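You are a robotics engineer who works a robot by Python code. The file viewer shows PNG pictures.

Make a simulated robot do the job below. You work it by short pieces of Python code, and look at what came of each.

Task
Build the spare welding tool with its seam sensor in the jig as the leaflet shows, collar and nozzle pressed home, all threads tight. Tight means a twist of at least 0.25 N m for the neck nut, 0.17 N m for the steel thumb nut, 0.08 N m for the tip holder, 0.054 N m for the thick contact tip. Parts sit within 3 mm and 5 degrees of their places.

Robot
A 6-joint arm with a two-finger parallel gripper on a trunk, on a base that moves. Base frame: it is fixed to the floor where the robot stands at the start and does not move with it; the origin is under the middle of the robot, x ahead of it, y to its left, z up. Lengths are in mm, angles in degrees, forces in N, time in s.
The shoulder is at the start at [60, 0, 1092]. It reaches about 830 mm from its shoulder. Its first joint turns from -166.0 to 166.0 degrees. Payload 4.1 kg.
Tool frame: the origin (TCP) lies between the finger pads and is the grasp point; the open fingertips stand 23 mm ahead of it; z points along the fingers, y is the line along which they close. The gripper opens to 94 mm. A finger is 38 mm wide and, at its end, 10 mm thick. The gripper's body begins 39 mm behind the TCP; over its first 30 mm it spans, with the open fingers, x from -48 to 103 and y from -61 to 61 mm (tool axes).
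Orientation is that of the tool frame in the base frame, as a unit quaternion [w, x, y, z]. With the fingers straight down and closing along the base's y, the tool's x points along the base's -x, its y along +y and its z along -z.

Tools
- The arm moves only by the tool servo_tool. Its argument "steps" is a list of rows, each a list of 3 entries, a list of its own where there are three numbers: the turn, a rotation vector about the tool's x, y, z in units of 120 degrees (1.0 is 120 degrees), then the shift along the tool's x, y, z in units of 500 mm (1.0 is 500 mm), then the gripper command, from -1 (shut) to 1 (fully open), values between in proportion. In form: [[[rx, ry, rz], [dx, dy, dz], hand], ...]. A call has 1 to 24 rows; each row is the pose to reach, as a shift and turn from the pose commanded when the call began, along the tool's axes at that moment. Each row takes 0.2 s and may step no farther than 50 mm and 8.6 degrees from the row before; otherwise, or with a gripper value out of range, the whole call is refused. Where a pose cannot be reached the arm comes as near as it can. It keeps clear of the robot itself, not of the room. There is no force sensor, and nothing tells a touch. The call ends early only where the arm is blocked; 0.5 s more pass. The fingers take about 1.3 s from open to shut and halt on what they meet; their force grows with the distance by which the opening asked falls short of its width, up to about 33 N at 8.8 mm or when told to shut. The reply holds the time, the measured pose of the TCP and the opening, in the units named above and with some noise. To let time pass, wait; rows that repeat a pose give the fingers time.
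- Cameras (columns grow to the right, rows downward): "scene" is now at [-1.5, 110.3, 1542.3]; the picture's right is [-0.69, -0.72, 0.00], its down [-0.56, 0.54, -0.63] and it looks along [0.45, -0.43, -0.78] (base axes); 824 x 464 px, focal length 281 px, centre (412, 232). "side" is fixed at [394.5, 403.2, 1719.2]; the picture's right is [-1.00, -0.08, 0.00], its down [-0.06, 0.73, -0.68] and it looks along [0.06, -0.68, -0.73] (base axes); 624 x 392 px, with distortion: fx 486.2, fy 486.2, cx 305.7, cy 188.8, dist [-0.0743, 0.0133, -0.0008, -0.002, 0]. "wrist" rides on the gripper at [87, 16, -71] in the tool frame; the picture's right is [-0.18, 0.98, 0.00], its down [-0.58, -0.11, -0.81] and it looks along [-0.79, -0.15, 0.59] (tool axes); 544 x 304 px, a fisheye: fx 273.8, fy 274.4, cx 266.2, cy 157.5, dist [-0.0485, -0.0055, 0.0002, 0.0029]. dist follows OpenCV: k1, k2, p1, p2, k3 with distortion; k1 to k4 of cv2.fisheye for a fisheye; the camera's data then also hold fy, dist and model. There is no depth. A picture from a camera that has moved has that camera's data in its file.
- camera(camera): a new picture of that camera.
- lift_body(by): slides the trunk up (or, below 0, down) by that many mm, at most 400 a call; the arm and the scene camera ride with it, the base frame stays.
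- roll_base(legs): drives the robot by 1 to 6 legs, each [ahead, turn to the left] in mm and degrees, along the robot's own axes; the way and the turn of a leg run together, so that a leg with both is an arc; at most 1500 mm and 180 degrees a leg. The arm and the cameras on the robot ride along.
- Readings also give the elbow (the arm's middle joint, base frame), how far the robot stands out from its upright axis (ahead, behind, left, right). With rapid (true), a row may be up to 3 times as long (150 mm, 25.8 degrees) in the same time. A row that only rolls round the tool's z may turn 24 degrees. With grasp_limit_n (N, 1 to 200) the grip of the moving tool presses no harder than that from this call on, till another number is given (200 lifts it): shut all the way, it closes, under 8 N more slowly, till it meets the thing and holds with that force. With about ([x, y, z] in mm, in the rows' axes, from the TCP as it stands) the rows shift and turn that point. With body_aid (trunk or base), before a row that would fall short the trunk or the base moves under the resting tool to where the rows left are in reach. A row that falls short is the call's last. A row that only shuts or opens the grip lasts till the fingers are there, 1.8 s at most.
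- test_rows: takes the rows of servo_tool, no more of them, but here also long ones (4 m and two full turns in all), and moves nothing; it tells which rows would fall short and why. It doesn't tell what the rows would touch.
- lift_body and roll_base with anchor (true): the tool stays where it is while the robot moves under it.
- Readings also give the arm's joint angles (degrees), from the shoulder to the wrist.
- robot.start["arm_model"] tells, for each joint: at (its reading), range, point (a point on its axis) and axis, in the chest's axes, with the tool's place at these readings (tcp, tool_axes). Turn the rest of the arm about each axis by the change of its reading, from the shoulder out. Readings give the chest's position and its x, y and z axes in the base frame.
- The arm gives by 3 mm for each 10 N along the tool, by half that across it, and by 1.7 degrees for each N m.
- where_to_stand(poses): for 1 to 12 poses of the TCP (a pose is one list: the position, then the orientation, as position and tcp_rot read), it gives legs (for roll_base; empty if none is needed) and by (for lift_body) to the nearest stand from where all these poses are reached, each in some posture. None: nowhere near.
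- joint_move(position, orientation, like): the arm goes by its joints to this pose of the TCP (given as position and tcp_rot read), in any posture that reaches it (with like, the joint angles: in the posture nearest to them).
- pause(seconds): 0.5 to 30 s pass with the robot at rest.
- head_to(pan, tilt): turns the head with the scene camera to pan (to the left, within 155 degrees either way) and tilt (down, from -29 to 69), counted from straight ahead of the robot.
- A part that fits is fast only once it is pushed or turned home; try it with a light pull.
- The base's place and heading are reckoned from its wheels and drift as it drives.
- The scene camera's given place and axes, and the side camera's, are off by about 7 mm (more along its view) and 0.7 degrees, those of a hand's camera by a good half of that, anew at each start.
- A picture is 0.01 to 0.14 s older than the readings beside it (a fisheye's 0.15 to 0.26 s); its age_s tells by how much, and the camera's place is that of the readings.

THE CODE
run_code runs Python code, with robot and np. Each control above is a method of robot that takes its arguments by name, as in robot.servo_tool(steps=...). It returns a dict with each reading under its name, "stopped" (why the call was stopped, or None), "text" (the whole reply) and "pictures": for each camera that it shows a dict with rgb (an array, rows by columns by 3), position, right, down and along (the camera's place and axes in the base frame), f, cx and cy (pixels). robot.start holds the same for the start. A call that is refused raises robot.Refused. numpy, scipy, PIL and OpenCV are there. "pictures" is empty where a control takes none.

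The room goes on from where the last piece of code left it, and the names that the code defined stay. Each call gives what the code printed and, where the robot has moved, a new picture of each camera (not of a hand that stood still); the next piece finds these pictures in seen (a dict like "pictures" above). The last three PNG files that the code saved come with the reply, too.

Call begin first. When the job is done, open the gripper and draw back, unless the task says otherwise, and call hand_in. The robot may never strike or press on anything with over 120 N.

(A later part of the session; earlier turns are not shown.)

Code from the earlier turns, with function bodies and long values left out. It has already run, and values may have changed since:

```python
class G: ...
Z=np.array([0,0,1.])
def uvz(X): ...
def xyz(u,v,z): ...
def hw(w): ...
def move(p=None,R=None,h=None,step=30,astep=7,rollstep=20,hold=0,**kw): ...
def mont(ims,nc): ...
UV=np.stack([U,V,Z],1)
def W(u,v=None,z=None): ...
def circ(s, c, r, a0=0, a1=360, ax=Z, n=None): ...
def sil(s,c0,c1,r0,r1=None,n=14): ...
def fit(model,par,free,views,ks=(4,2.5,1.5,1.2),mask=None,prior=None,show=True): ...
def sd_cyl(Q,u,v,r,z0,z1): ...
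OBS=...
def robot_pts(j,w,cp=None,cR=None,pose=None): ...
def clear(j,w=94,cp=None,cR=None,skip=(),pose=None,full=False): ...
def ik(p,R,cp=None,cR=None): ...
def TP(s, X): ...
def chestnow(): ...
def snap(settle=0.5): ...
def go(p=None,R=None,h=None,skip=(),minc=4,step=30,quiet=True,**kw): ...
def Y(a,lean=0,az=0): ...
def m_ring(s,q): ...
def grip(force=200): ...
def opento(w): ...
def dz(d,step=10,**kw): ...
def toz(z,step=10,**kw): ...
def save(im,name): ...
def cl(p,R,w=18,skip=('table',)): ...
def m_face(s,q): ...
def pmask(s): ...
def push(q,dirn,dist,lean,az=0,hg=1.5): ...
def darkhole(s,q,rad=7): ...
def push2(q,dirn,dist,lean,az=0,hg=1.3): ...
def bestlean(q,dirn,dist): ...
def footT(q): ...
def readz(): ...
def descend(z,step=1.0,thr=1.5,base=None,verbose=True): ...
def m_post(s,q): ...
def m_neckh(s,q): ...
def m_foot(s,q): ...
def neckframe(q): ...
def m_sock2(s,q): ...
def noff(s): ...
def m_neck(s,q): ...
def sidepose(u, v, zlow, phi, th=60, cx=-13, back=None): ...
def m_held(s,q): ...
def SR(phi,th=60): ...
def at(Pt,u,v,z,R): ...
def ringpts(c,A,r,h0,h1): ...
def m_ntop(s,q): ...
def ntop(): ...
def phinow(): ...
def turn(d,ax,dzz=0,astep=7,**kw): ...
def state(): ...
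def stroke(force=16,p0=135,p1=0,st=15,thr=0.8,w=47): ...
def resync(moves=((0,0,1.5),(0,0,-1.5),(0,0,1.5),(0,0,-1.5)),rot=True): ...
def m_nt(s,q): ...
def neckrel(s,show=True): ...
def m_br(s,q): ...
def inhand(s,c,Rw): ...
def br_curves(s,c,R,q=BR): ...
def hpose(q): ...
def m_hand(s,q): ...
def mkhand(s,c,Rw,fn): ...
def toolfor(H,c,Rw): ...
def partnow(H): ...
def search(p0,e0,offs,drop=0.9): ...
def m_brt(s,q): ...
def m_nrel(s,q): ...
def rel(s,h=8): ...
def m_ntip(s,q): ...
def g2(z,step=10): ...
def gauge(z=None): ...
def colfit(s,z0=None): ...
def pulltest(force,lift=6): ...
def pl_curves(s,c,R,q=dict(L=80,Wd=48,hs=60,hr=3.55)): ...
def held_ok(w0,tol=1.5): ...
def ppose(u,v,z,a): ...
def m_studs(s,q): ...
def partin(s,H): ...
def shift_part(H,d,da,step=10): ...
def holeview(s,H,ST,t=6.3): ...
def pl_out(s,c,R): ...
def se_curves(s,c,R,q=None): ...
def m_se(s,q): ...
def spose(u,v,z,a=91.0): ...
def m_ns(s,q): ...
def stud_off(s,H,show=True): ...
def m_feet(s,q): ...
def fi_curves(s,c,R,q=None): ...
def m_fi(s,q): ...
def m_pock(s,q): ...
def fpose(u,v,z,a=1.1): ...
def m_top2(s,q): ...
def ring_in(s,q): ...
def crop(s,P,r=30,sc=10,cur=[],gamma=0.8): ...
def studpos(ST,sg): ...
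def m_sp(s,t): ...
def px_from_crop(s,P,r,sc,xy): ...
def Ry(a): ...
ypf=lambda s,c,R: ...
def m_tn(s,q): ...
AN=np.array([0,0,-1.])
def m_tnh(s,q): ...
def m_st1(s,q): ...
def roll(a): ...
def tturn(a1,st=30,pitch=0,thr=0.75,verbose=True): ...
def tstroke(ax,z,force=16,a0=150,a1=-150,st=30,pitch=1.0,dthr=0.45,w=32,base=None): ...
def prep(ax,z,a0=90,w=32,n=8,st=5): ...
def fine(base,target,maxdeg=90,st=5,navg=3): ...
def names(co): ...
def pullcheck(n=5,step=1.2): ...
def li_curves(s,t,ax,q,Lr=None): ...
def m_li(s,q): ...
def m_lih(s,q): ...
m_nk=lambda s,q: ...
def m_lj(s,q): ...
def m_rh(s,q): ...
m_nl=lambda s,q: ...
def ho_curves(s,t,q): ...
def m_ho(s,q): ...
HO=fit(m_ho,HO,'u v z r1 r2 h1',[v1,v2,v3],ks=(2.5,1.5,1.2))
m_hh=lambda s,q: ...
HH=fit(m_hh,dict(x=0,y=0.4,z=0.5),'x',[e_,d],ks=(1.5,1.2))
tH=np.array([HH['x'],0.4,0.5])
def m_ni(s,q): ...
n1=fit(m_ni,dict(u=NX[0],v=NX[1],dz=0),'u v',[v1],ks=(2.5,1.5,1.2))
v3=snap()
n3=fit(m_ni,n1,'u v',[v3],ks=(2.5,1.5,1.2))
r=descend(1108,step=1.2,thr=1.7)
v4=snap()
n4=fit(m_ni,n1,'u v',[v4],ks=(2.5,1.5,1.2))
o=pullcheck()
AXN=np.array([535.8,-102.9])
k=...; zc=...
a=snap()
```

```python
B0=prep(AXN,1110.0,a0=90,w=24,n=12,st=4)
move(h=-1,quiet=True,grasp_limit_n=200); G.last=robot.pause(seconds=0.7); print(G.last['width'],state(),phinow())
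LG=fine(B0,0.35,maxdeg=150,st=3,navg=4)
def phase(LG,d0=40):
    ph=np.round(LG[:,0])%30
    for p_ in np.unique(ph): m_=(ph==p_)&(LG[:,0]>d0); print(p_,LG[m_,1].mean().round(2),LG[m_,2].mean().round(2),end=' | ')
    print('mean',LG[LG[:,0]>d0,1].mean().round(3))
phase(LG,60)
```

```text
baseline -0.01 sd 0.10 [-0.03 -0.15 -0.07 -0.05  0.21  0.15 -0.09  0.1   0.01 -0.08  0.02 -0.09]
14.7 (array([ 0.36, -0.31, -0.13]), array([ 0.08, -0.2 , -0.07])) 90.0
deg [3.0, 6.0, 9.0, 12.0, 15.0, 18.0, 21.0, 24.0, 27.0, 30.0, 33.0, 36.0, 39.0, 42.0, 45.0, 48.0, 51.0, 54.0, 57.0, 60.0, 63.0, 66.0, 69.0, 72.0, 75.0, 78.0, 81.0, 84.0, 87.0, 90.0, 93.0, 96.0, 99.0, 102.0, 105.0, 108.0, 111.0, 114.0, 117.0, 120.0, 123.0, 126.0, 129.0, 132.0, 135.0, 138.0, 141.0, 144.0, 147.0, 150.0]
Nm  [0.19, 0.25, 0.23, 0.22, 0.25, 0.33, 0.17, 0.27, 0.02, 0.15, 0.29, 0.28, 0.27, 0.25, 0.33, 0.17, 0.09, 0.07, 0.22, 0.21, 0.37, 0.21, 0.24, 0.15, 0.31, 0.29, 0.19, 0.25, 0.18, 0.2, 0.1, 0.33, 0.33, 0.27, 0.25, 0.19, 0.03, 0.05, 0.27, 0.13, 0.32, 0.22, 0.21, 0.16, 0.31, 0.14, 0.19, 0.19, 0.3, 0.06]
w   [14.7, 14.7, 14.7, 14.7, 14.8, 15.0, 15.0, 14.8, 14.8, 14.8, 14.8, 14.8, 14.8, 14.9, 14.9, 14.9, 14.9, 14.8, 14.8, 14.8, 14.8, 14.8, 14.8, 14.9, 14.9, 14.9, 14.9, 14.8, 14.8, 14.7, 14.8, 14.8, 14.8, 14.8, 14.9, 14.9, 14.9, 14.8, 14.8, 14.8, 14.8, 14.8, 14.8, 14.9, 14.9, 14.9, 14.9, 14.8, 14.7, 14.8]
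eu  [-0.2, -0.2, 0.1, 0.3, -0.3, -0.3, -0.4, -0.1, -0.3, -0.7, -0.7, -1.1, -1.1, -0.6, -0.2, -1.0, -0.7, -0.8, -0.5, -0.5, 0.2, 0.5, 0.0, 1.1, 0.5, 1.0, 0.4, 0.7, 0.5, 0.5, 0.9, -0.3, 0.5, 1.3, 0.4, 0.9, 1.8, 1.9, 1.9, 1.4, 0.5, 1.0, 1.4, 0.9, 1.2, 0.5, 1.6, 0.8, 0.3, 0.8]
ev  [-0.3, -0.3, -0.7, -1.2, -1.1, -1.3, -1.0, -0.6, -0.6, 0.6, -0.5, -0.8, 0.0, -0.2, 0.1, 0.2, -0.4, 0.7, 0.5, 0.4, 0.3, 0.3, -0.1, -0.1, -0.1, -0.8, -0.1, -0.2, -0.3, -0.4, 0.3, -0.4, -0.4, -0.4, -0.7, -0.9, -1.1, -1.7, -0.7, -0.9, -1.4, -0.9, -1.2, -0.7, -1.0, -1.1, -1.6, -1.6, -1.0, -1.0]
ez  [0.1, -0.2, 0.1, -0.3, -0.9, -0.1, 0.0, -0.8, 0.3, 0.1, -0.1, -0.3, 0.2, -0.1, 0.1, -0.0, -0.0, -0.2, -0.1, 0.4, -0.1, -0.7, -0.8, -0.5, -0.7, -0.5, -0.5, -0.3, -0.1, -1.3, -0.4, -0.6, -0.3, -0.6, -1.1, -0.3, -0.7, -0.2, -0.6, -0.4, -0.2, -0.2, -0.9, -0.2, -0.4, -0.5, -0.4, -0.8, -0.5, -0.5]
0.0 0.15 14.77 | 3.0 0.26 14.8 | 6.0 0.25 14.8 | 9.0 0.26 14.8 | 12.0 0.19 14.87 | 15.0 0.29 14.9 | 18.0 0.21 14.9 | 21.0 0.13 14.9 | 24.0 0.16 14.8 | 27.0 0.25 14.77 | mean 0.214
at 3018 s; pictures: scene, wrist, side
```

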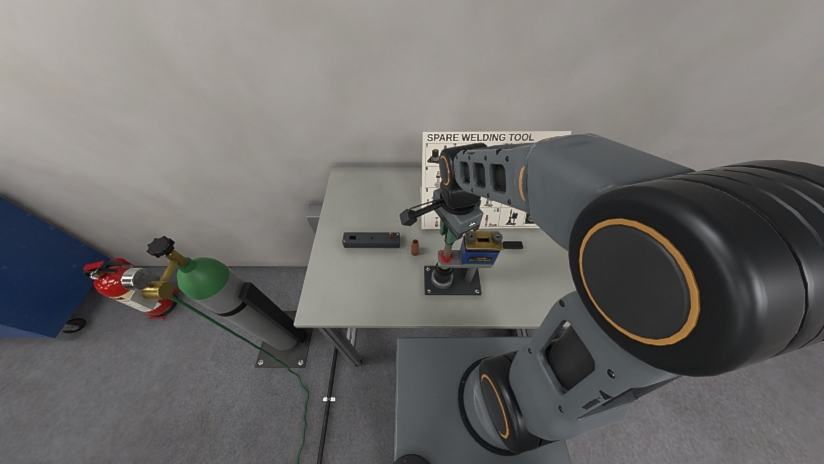

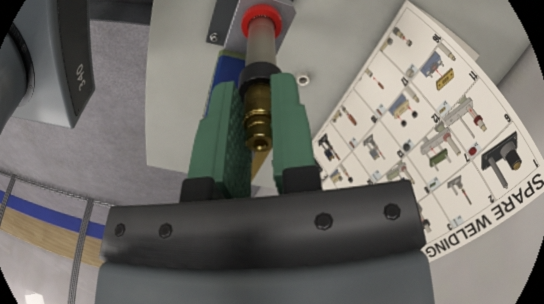

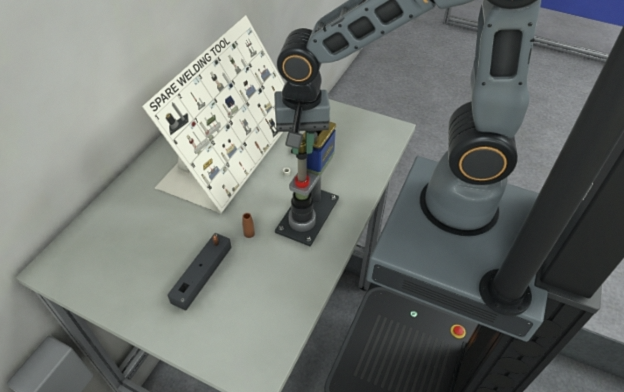

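```python
opento(30); dz(22,step=8); roll(0); resync(); a=snap(); roll(90); b=snap(); roll(-90); c=snap()
HJ=fit(m_ho,dict(HO,u=536,v=-102.8,z=1109.5),'u v z',[a,b,c],ks=(4,2.5,1.5,1.2))
save(mont([crop(s,W(536,-102.8,1092),r=40,sc=7,gamma=0.6,cur=m_ho(s,HJ)) for s in (a,b,c)],3),'b.png')
OBS['hoj']=lambda Q: sd_cyl(Q,536,-102.8,8,1079,1110)
roll(0)
for a_ in (0,45,90,-45): print(a_,[cl(xyz(645,-232,z),Y(a_),32,skip=('table','white'))[0] for z in (876,910,960,1040,1100)])
```

```text
resync [-0.19 -0.63 -0.25] [ 0.07  0.01 -0.06] sd [0.2  0.62 0.3 ]
u=535.66(0.04) v=-102.10(0.04) z=1109.77(0.08) | n 164/192 med 0.40 px
0 [(-1.2, 'brj', 'cambar'), (-16.2, 'stack', 'hand'), (-19.9, 'stack', 'hand'), (18.2, 'tnj2', 'hand'), (66.1, 'yel', 'hand')]
45 [(21.3, 'stack', 'hand'), (20.5, 'stack', 'hand'), (20.5, 'stack', 'hand'), (24.2, 'yel', 'hand'), (54.2, 'yel', 'hand')]
90 [(25.1, 'stack', 'hand'), (23.5, 'stack', 'hand'), (22.4, 'stack', 'hand'), (25.9, 'yel', 'hand'), (59.2, 'yel', 'hand')]
-45 [(17.2, 'brj', 'hand'), (7.8, 'stack', 'hand'), (7.8, 'stack', 'hand'), (38.4, 'tnj1', 'hand'), (56.7, 'yel', 'hand')]
at 3032 s; pictures: scene, wrist, side, b.png
```

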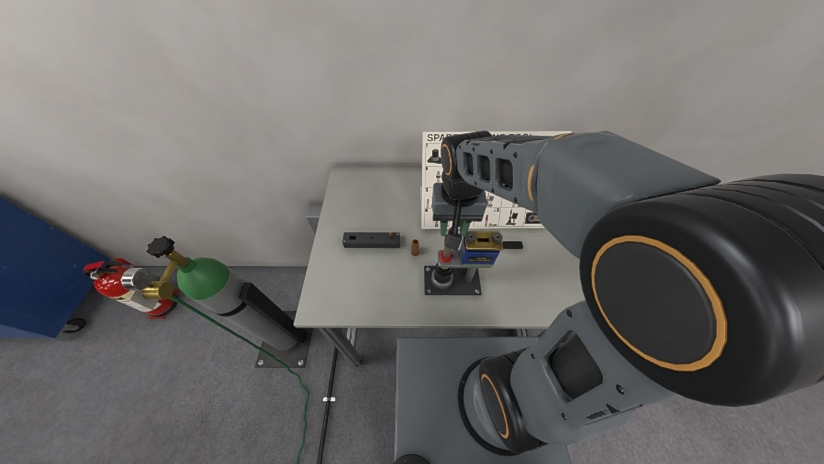

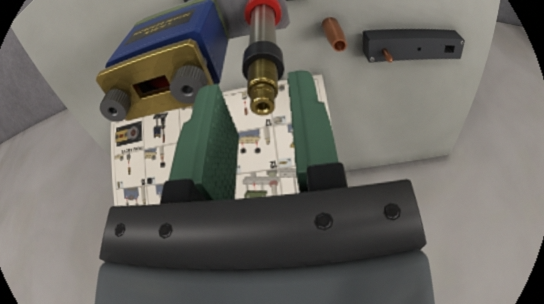

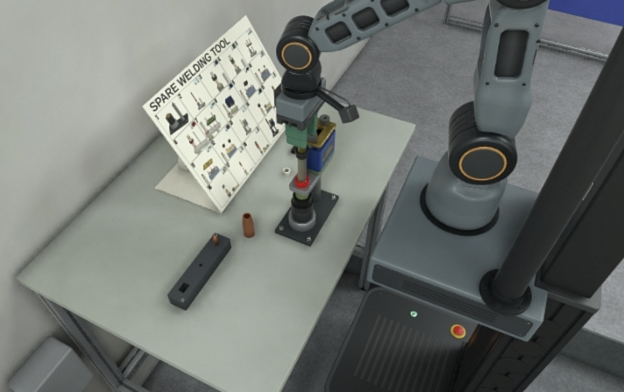

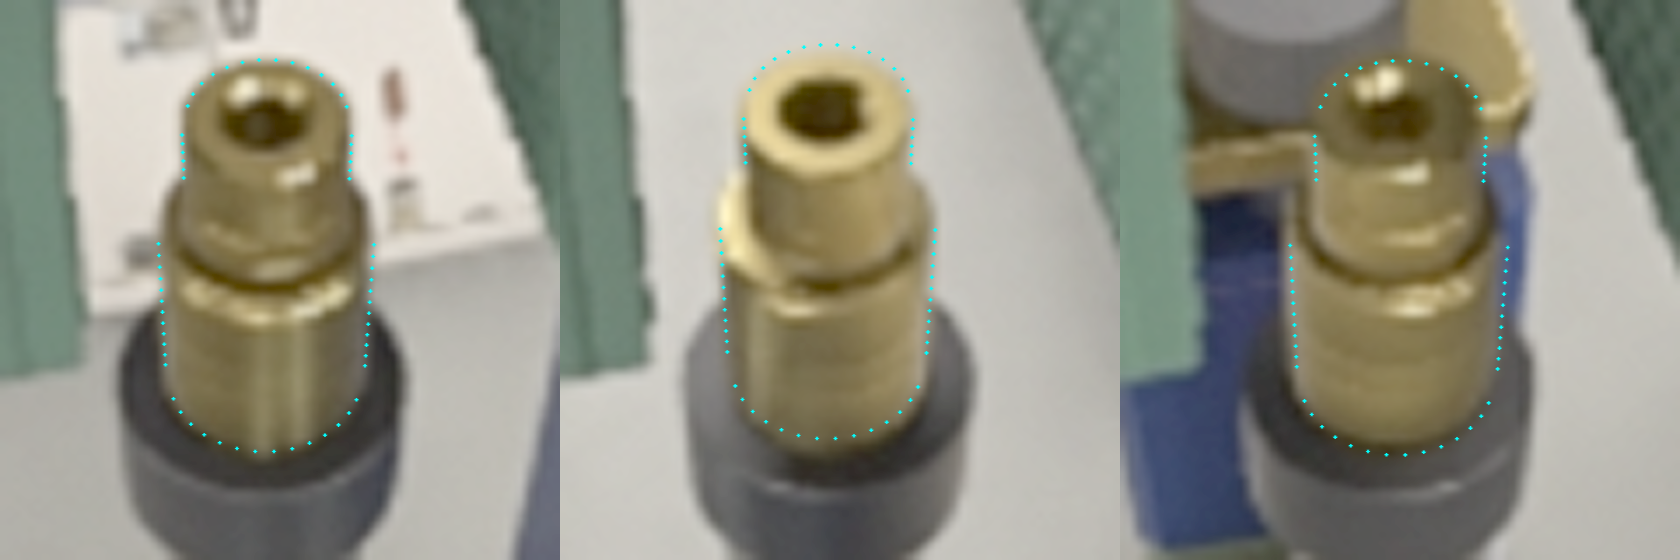

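```python
print(clear(ik(xyz(645,-232,876),Y(90)),32,*chestnow(),skip=('table','white'),full=True))
cp_,cR_=chestnow(); P_=robot_pts(ik(xyz(645,-232,876),Y(90)),32,cp_,cR_,None)
for n_,(pts,rad) in P_.items():
    Q_=pts@UV; print(n_,min((round(float((f(Q_)-rad).min()),1),k) for k,f in OBS.items() if k not in('table','white')))
go(xyz(536,-102.8,1175),Y(0)); go(xyz(536,-102.8,1175),Y(90),h=hw(32))
go(xyz(645,-238,1175),Y(90)); go(xyz(645,-238,930),Y(90),step=20); resync(); v1=snap()
go(xyz(645,-232,900),Y(90)); v2=snap()
go(xyz(645,-232,900),Y(45)); v3=snap()
save(mont([crop(s,W(645,-232,855),r=30,sc=10,gamma=1.2) for s in (v1,v2,v3)],3),'a.png')
```

```text
[(28.5, 'stack', 'hand'), (29.8, 'brj', 'hand'), (36.6, 'yel', 'forearm'), (37.3, 'jigplate', 'hand')]
hand (28.5, 'stack')
wrist (50.6, 'stack')
flange (50.5, 'stack')
cambar (80.9, 'stack')
forearm (36.6, 'yel')
elbow (120.1, 'tnj2')
upper (186.6, 'tnj2')
resync [1.95 0.02 0.48] [ 0.27 -0.22 -0.08] sd [0.19 0.41 0.53]
at 3046 s; pictures: scene, wrist, side, a.png
```

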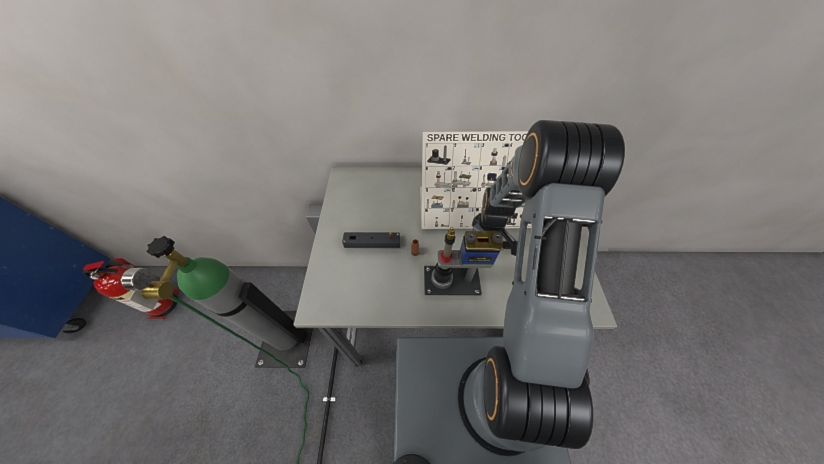

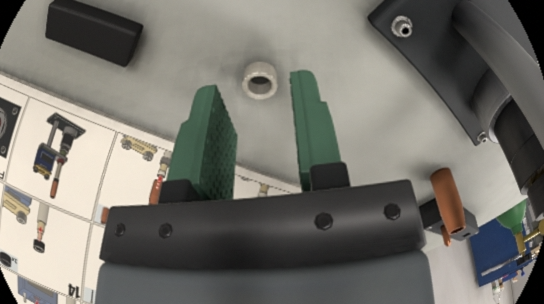

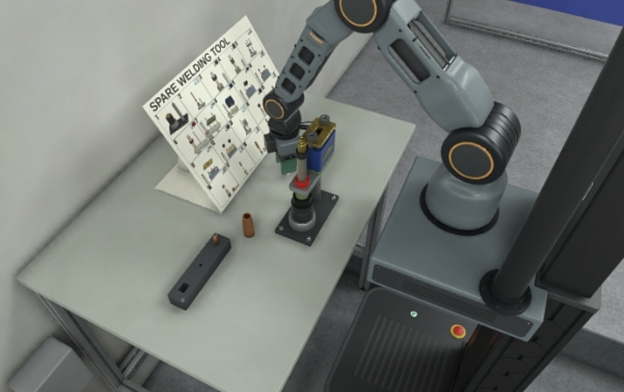

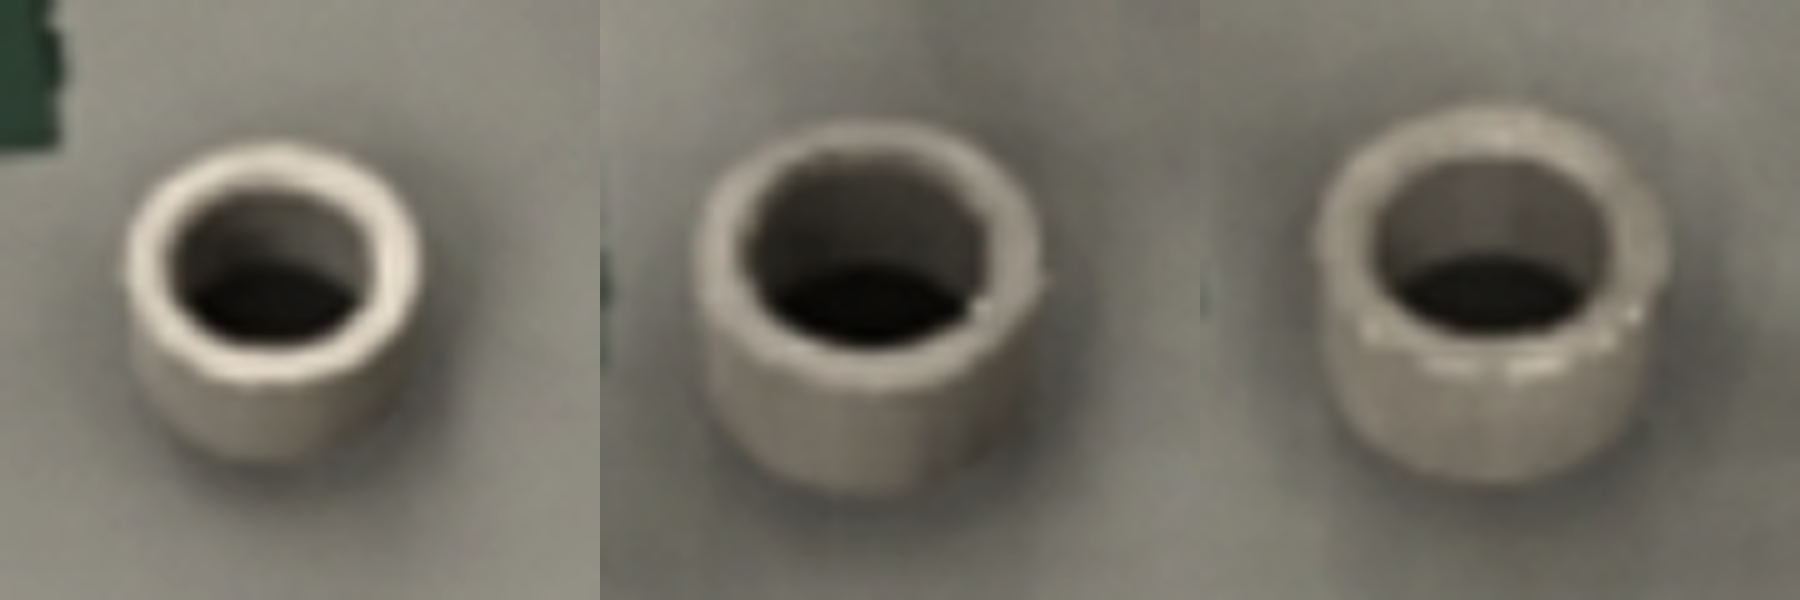

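```python
WR=fit(m_ring,dict(u=644.5,v=-232,z=860,h=10,r=9.2,ri=6.4),'u v',[v1,v2,v3],ks=(6,4,2.5))
WR=fit(m_ring,WR,'u v z h r ri',[v1,v2,v3],ks=(2.5,1.5,1.2))
save(mont([crop(s,W(645,-232,855),r=30,sc=10,gamma=1.2,cur=m_ring(s,WR)) for s in (v1,v2,v3)],3),'a.png')
print([cl(xyz(WR['u'],WR['v'],876),Y(a_),30,skip=('table','white'))[0] for a_ in (40,45,60,90,110,120,130)])
```

```text
u=643.82(0.04) v=-232.84(0.04) | n 198/213 med 0.46 px
u=643.57(0.04) v=-233.31(0.08) z=860.65(0.12) h=9.89(0.18) r=8.96(0.04) ri=6.45(0.05) | n 182/213 med 0.20 px
[(21.9, 'stack', 'hand'), (20.0, 'stack', 'hand'), (20.4, 'stack', 'hand'), (23.7, 'stack', 'hand'), (18.6, 'stack', 'hand'), (25.0, 'stack', 'hand'), (28.1, 'riser', 'hand')]
at 3046 s; pictures: a.png
```

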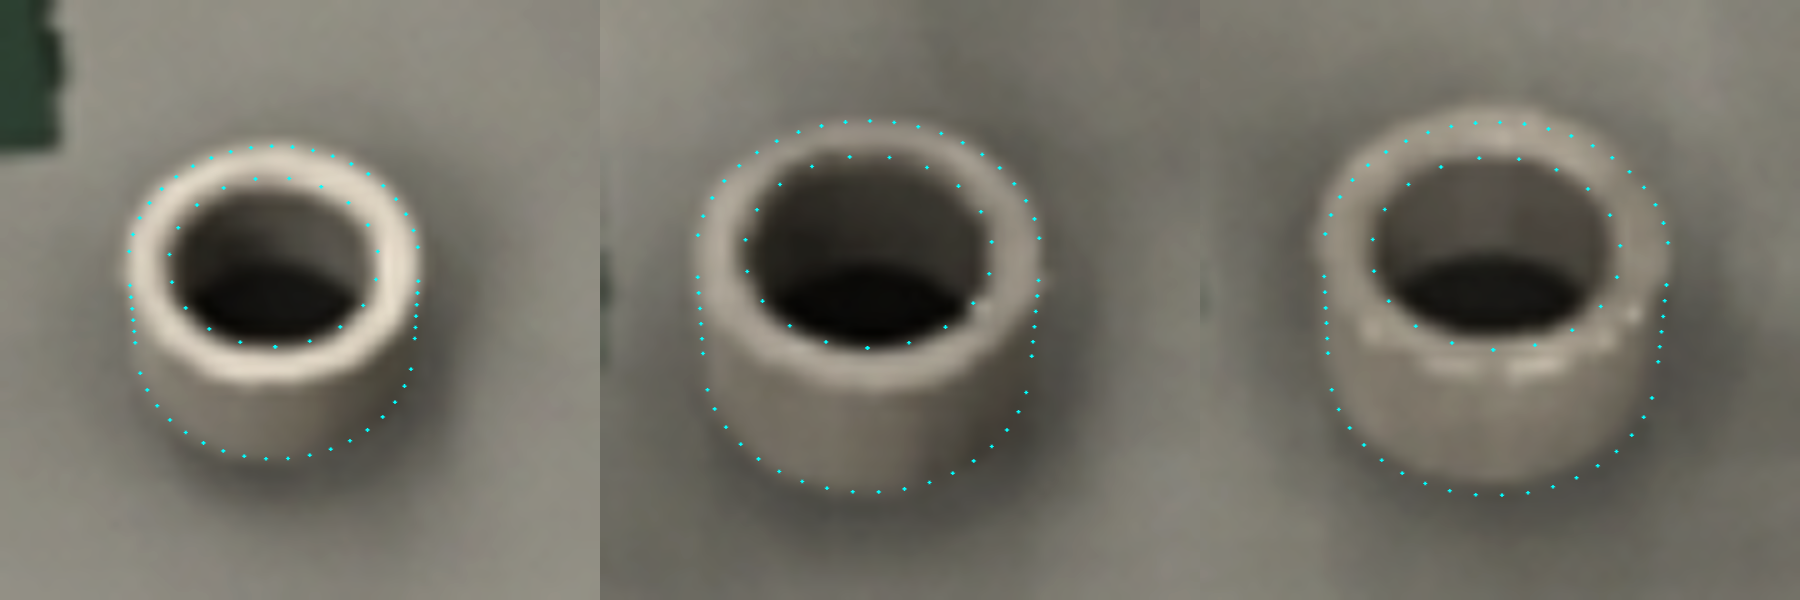

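```python
WR.update(z=860.3,h=10,r=9,ri=6.4); WR=fit(m_ring,WR,'u v',[v1,v2,v3],ks=(1.5,1.2))
sk=('white','table')
go(xyz(WR['u'],WR['v'],890),Y(45),h=hw(30),skip=sk); go(xyz(WR['u'],WR['v'],875.5),Y(45),skip=sk,step=6); print(state()[0])
w=grip(8); opento(30); go(R=Y(120),skip=sk)
c=snap(); qc=fit(m_ring,WR,'u v',[c],ks=(2.5,1.5)); print(ring_in(c,qc)[0])
w0=grip(200); d=snap(); qd=fit(m_ring,qc,'u v',[d],ks=(2.5,1.5)); tW=ring_in(d,qd)[0]; print(tW)
OBS.pop('white',None)
dz(10,step=3); G.held=ringpts(tW,AN,9,0,-10); held_ok(w0)
go(R=Y(90)); go(xyz(644,-233,1175),Y(90),step=25); held_ok(w0)
go(at(tW,*AXN,1158,Y(90)),Y(90),step=20)
go(at(tW,*AXN,1110+10+16,Y(90)),Y(90),step=10); resync(); held_ok(w0); v1=snap()
HW=fit(m_rh,dict(x=tW[0],y=tW[1],z=tW[2],r=9,ri=6.4,h=10),'x y',[v1],ks=(2.5,1.5))
h1=fit(m_ho,HJ,'u v',[v1],ks=(2.5,1.5,1.2)); roll(0); v2=snap(); h2=fit(m_ho,HJ,'u v',[v2],ks=(2.5,1.5,1.2))
print(ring_in(v1,h1)[0],ring_in(v2,h2)[0])
save(mont([crop(s,W(*AXN,1113),r=50,sc=7,gamma=0.7,cur=m_rh(s,HW)+m_ho(s,h_)) for s,h_ in ((v1,h1),(v2,h2))],2),'a.png')
```

```text
u=643.65(0.03) v=-233.10(0.04) | n 173/213 med 0.23 px
[-0.41  0.68 -0.26]
grip width 17.7 err [-0.35  0.51 -0.15]
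u=643.81(0.08) v=-232.27(0.07) | n 48/71 med 0.28 px
[-0.3  -0.61 15.43]
grip width 16.8 err [-0.38  0.61 -0.55]
u=643.00(0.18) v=-232.63(0.10) | n 19/71 med 0.17 px
[-0.36  0.28 15.37]
resync [-0.23  0.19 -1.18] [-0.18  0.07  0.29] sd [0.13 0.1  0.42]
x=-0.46(0.09) y=0.16(0.13) | n 23/59 med 0.24 px
u=536.30(0.07) v=-103.03(0.13) | n 46/64 med 0.38 px
u=536.11(0.10) v=-102.52(0.05) | n 45/64 med 0.26 px
[-0.13 -0.44 40.18] [-0.46 -0.01 40.12]
at 3070 s; pictures: scene, wrist, side, a.png
```

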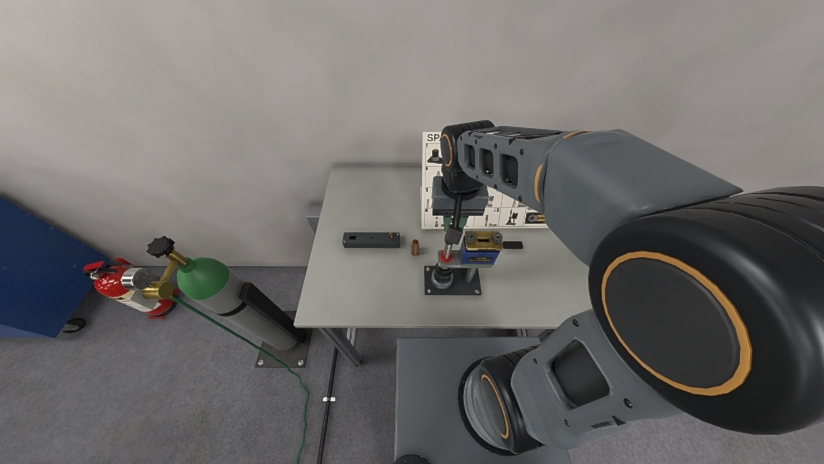

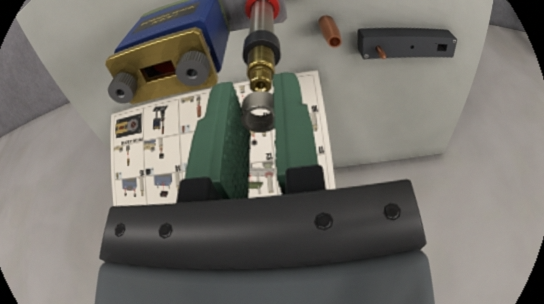

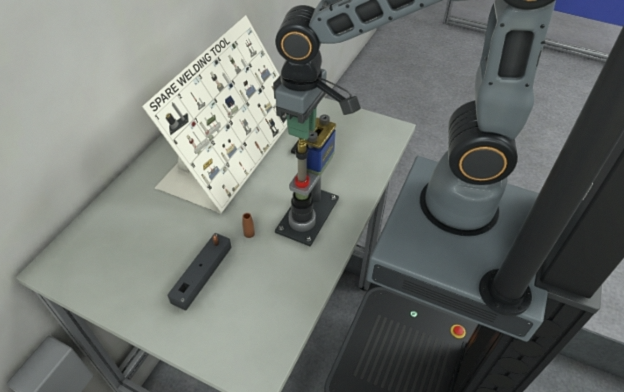

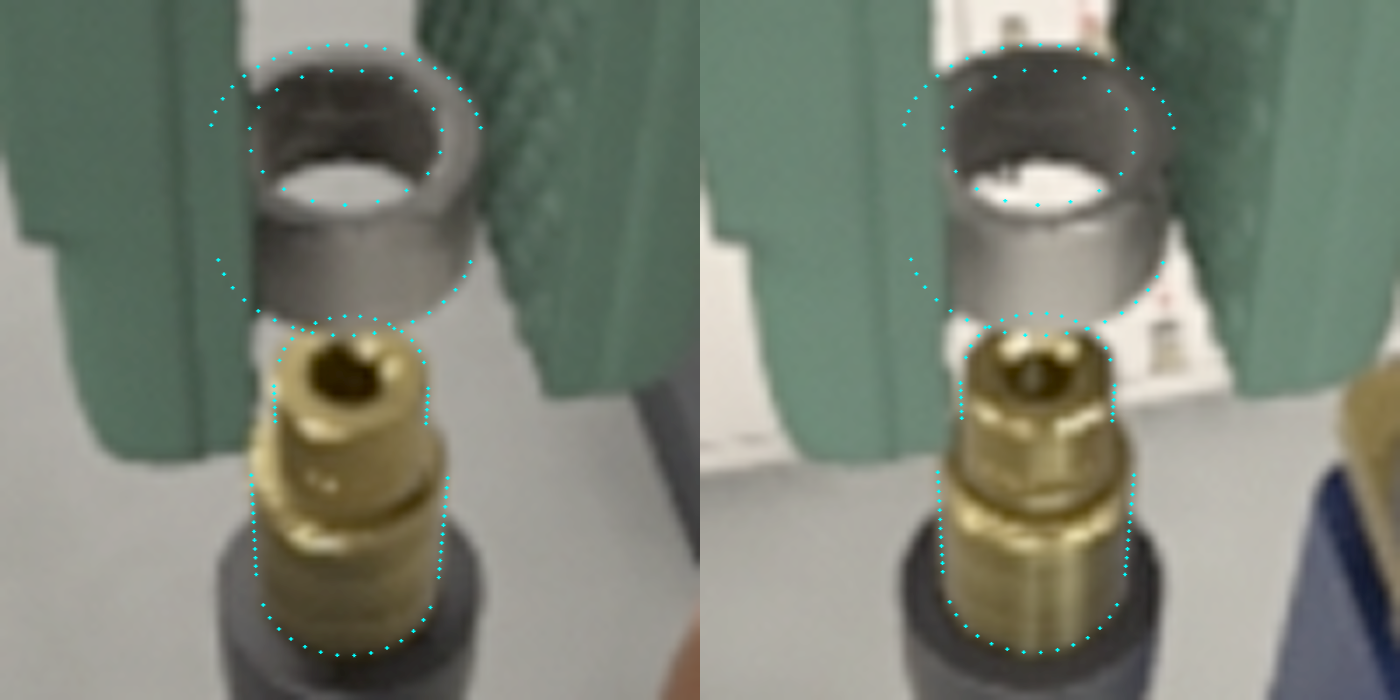

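```python
move(G.p+xyz(0.15,-0.2,-(G.p[2]-1138)),quiet=True,step=5)
r=descend(1121,step=1.2,thr=1.7); v4=snap(); print(r,uvz(TP(v4,tW)),G.last['width'])
save(crop(v4,TP(v4,[0,0,22]),r=40,sc=8,gamma=0.7),'a.png')
```

```text
contact [(1129.6, 1.3), (1128.4, 0.7), (1127.2, 1.0), (1126.0, 0.4), (1124.8, 1.8)] lat [ 0.28 -0.08] -> z 1126.0
1126.0309928469626 [ 536.45 -103.06 1110.25] 16.8
at 3082 s; pictures: scene, wrist, side, a.png
```

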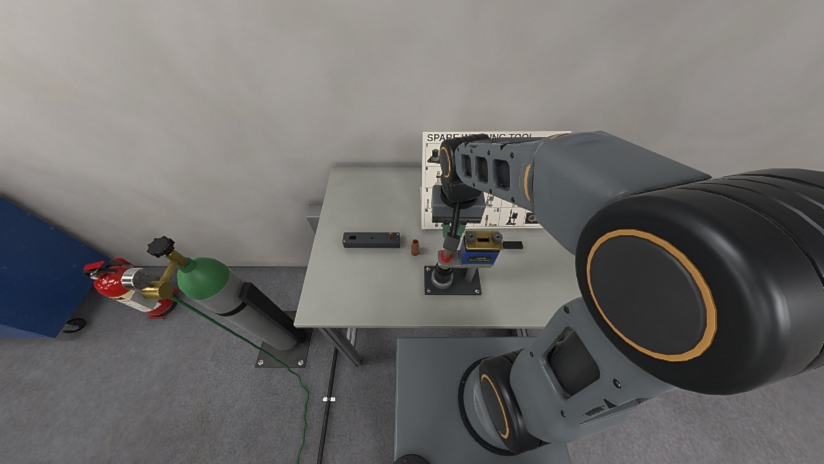

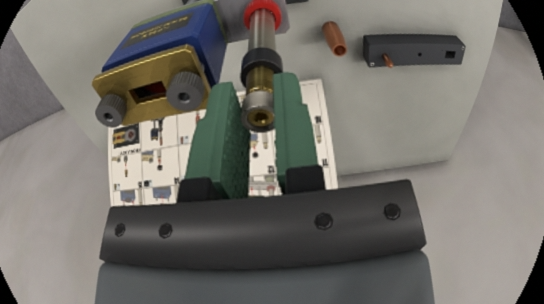

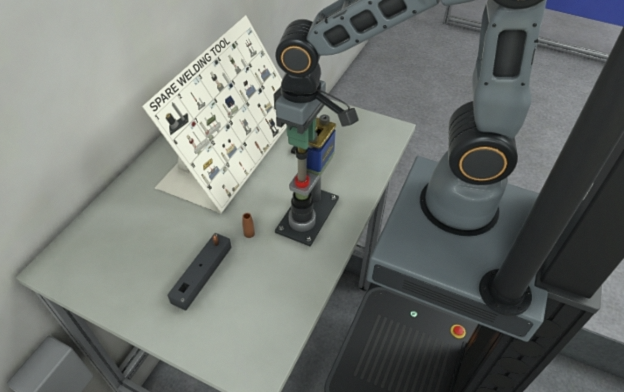

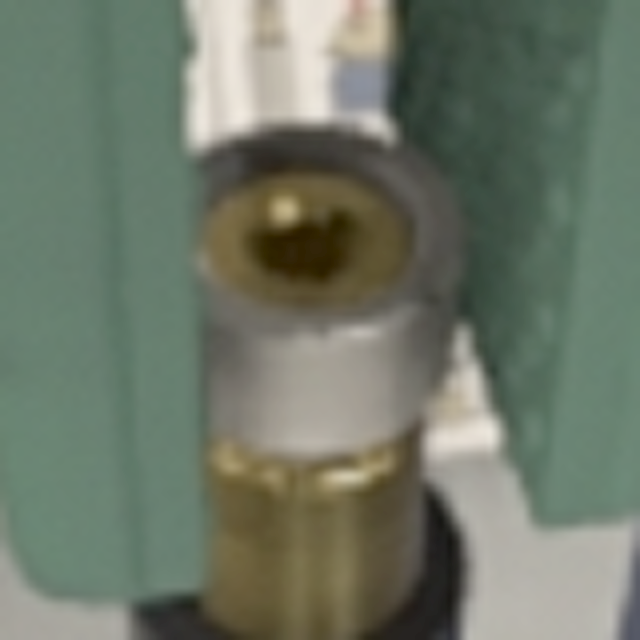

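```python
r=descend(1120,step=1.0,thr=2.2,base=0); print(r)
toz(r-0.2,tol=12); opento(30); G.held=None; a=snap(); dz(18,step=8); b=snap(); roll(90); c=snap()
WJ=fit(m_ring,dict(WR,u=536,v=-102.8,z=1109.5),'u v z',[a,b,c],ks=(2.5,1.5,1.2))
HJ2=fit(lambda s,q:[circ(s,W(q['u'],q['v'],q['z']),3.1,n=24)],dict(u=536,v=-102.8,z=1109.8),'u v z',[a,b,c],ks=(2.5,1.5,1.2))
save(mont([crop(s,W(536,-102.8,1098),r=36,sc=8,gamma=0.7) for s in (a,b,c)],3),'a.png')
OBS['whj']=lambda Q: sd_cyl(Q,536,-102.8,9,1099,1110)
```

```text
contact [(1123.8, 1.1), (1122.8, 1.1), (1121.8, 2.1), (1120.8, 3.1)] lat [-0.19  0.55] -> z 1123.9
1123.9288852702732
u=535.60(0.05) v=-102.62(0.03) z=1109.07(0.06) | n 178/213 med 0.38 px
u=535.23(0.09) v=-102.37(0.05) z=1109.88(0.10) | n 55/72 med 0.23 px
at 3091 s; pictures: scene, wrist, side, a.png
```

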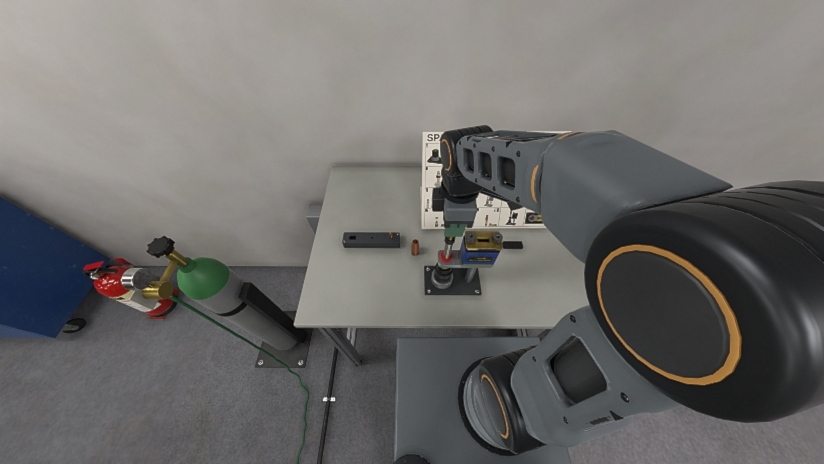

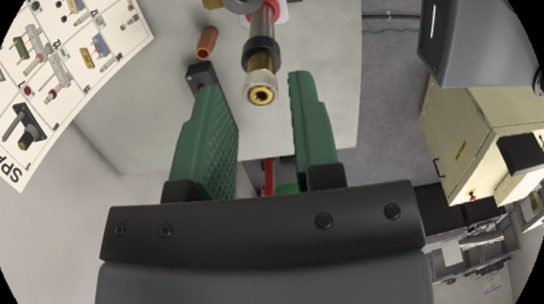

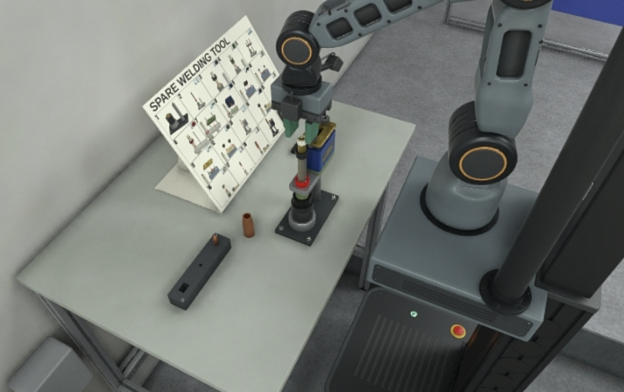

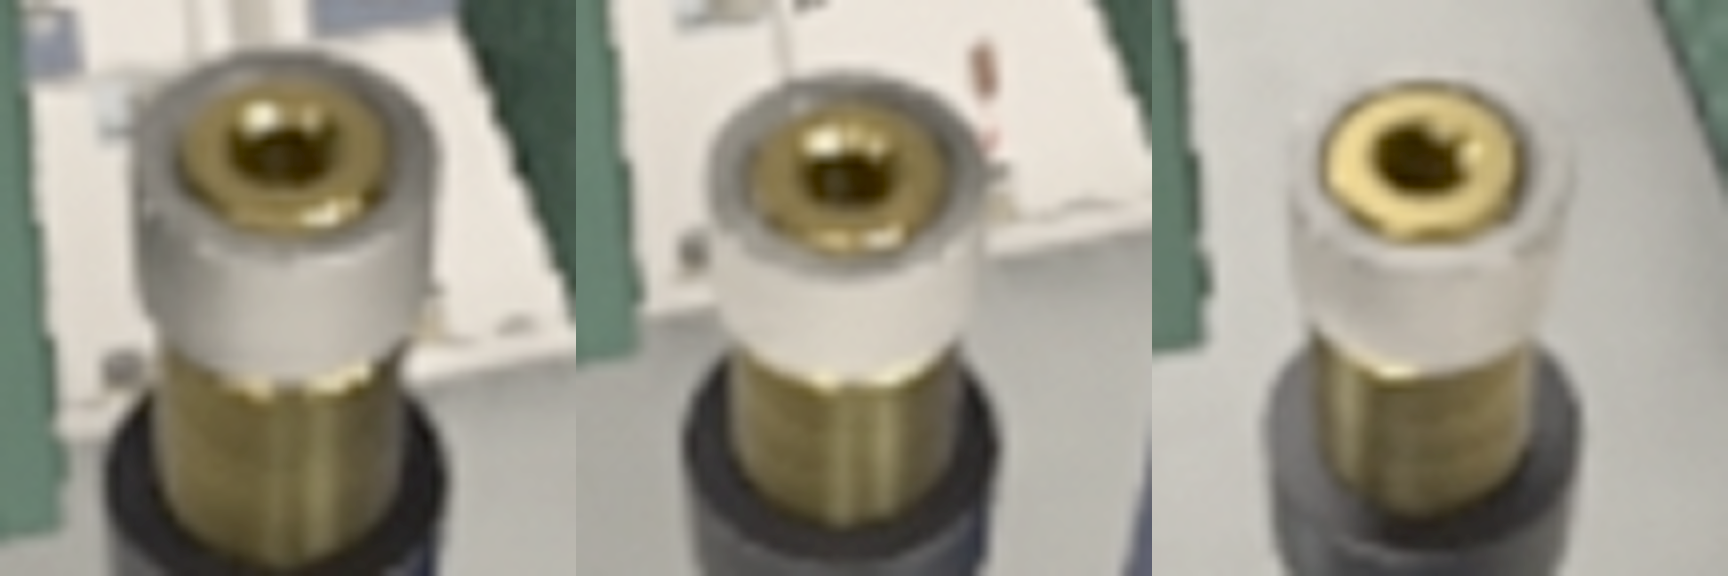

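```python
go(xyz(536,-102.8,1180),Y(90)); go(xyz(600,30,1180),Y(0),h=hw(30))
TU,TV=665.5,48.3
print([cl(xyz(TU,TV,908),Y(a_),26,skip=('table','tip','rack'))[0] for a_ in (0,-45,-90)])
go(xyz(TU,TV,970),Y(0),step=25); resync()
go(xyz(TU,TV,940),Y(0)); v1=snap()
go(xyz(TU,TV,940),Y(-90)); v2=snap()
go(xyz(TU,TV+34,918),Y(-90)); v3=snap()
save(mont([crop(s,W(TU,TV,893),r=36,sc=8,gamma=0.7) for s in (v1,v2,v3)],3),'a.png')
```

```text
[(34.1, 'nozzle', 'hand'), (34.1, 'nozzle', 'hand'), (36.3, 'nozzle', 'hand')]
resync [ 1.07  0.45 -0.36] [-0.03  0.09 -0.19] sd [0.23 0.78 0.47]
at 3105 s; pictures: scene, wrist, side, a.png
```

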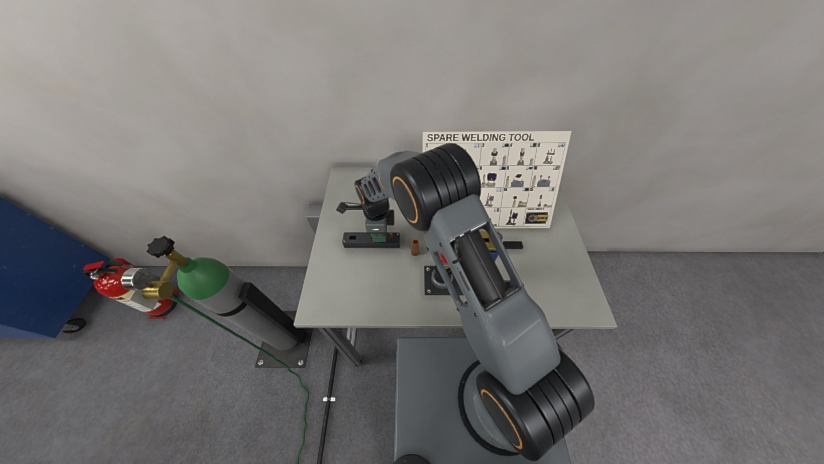

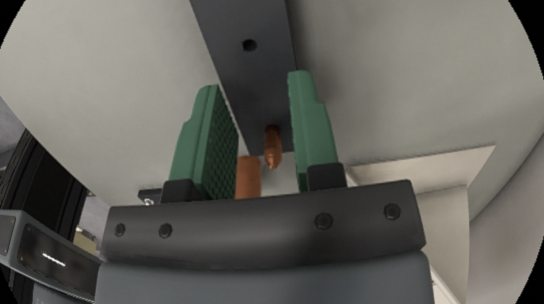

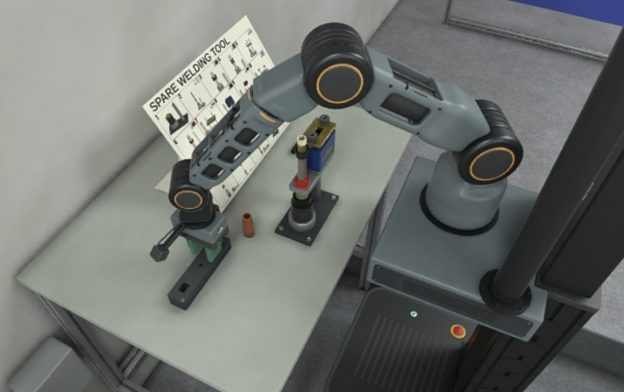

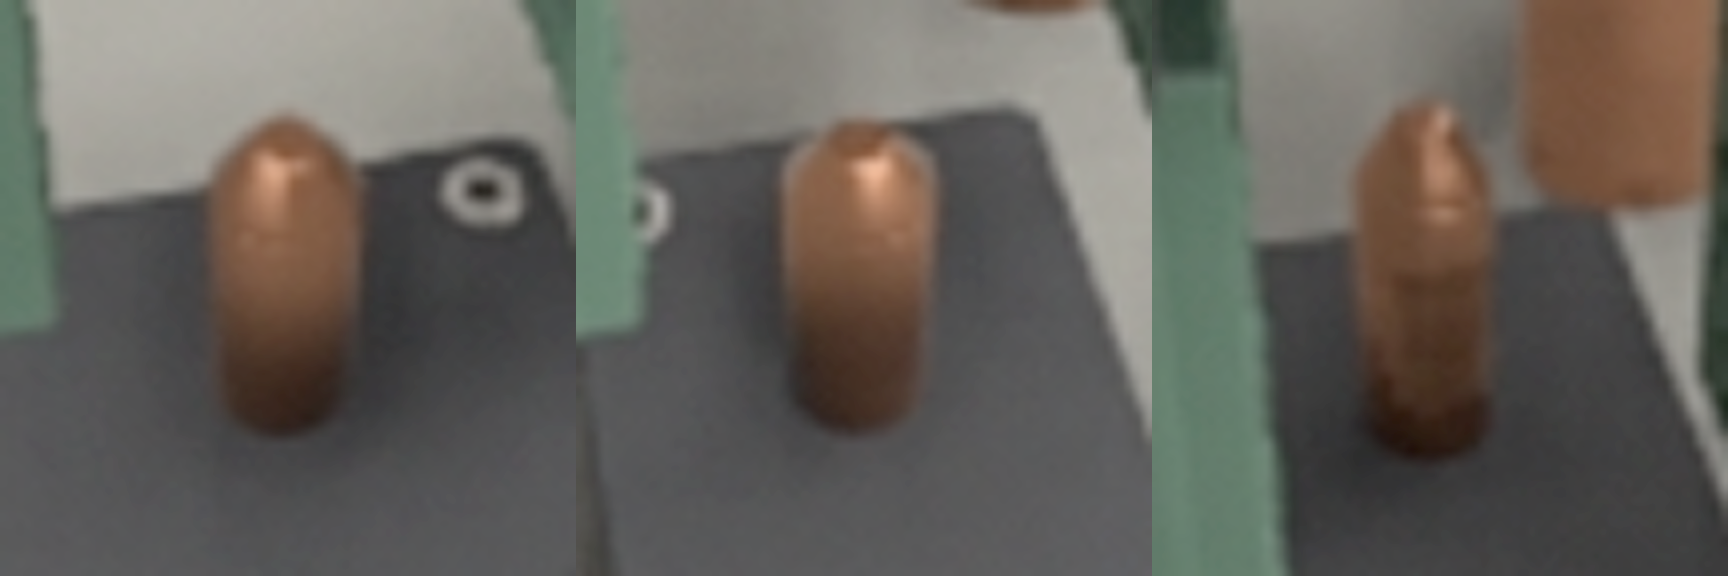

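```python
def tp_curves(s,b,q):
    out=[circ(s,b,q['r']-0.3,-70,70,n=12),circ(s,b+Z*q['H'],q['rt'],110,250,n=8)]+sil(s,b+Z*2,b+Z*20,q['r'],n=16)
    if q.get('Ls'): out+=[circ(s,b-Z*q['Ls'],q['rs']-0.3,-70,70,n=10)]
    return out
def m_tp(s,q): return tp_curves(s,W(q['u'],q['v'],q['z']),q)
TQ=fit(m_tp,dict(u=TU,v=TV,z=879.5,r=5,H=28,rt=2),'u v',[v1,v2,v3],ks=(4,2.5))
TQ=fit(m_tp,TQ,'u v z r H',[v1,v2,v3],ks=(2.5,1.5,1.2))
save(mont([crop(s,W(TU,TV,893),r=36,sc=8,gamma=0.7,cur=m_tp(s,TQ)) for s in (v1,v2,v3)],3),'a.png')
```

```text
u=665.58(0.04) v=47.99(0.04) | n 155/156 med 0.48 px
u=665.60(0.05) v=47.99(0.07) z=879.53(0.19) r=4.82(0.04) H=27.89(0.19) | n 151/156 med 0.30 px
at 3105 s; pictures: a.png
```

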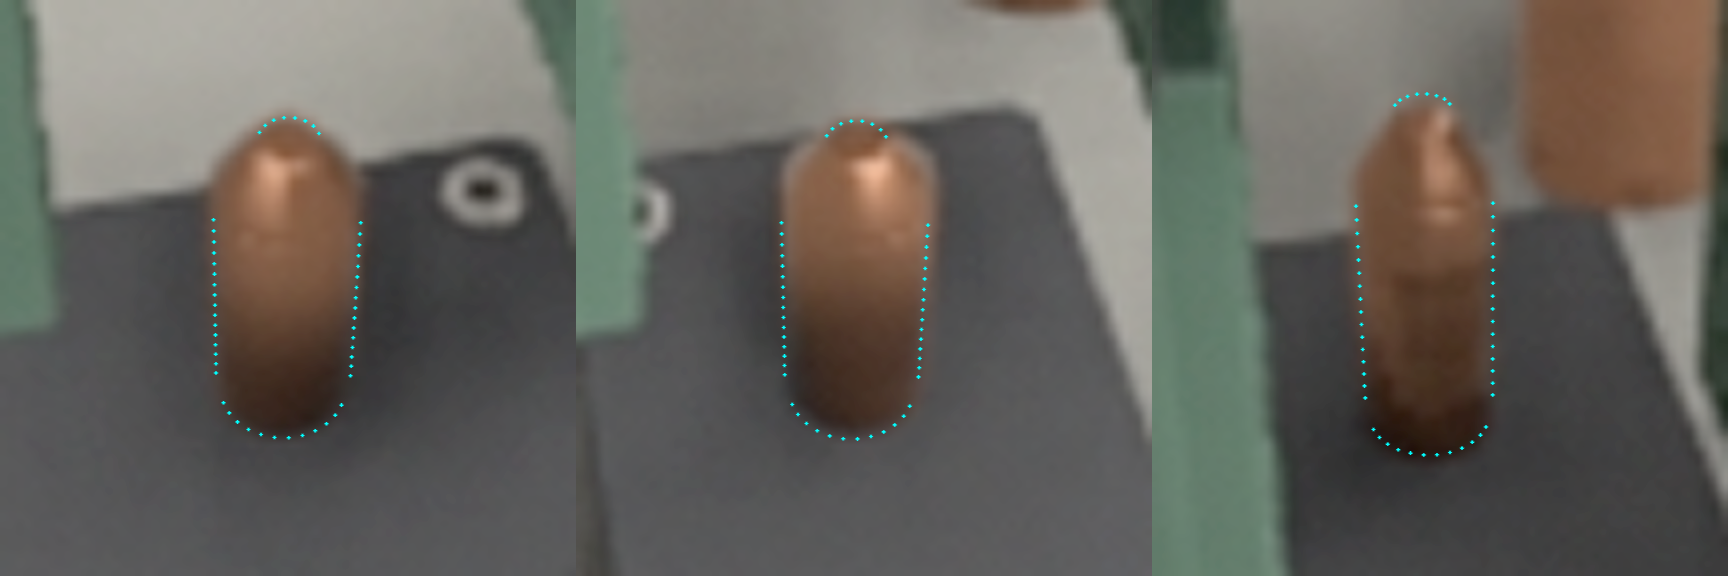

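```python
TQ.update(r=4.9,H=28,z=879.5)
go(xyz(TU,TV+34,940),Y(-90)); go(xyz(665.6,48.0,940),Y(-90),h=hw(22)); resync()
go(xyz(665.3,48.0,912),Y(-90),skip=('tip',),step=8)
a=snap(); qa=fit(m_tp,TQ,'u v',[a],ks=(2.5,1.5)); t1=ring_in(a,qa)[0]
roll(0); b=snap(); qb=fit(m_tp,TQ,'u v',[b],ks=(2.5,1.5)); t2=ring_in(b,qb)[0]; print(t1,t2)
du=(t1[1]-0.35); dv=(t2[1]-0.35); print(du,dv)
move(G.p+xyz(du,dv,-4.5),quiet=True); c=snap(); qc=fit(m_tp,TQ,'u v',[c],ks=(2.5,1.5)); print(ring_in(c,qc)[0])
w0=grip(200); d=snap(); tP=ring_in(d,qc)[0]
VS=[]
for d_ in (5,5,6):
    dz(d_,step=2.5); VS.append(snap()); held_ok(w0); print(state()[0])
save(mont([crop(s,TP(s,[0,0,22]),r=40,sc=5.5,gamma=0.6,cur=tp_curves(s,TP(s,tP),TQ)) for s in [c,d]+VS[1:]],4),'a.png')
```

```text
resync [-0.41 -0.45  0.89] [0.03 0.14 0.24] sd [0.33 0.52 0.52]
u=665.33(0.08) v=48.16(0.09) | n 50/52 med 0.31 px
u=664.70(0.09) v=47.86(0.06) | n 47/52 med 0.27 px
[-0.49 -0.96 32.57] [ 0.24 -0.18 31.92]
-1.308649481976593 -0.527407935604723
u=665.29(0.10) v=48.81(0.06) | n 40/52 med 0.37 px
[-1.09  0.83 27.98]
grip width 9.2 err [ 0.2   0.82 -0.05]
[ 0.85  0.59 -0.15]
[-0.61  0.19 -0.09]
[-0.81 -0.38 -0.85]
at 3123 s; pictures: scene, wrist, side, a.png
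```

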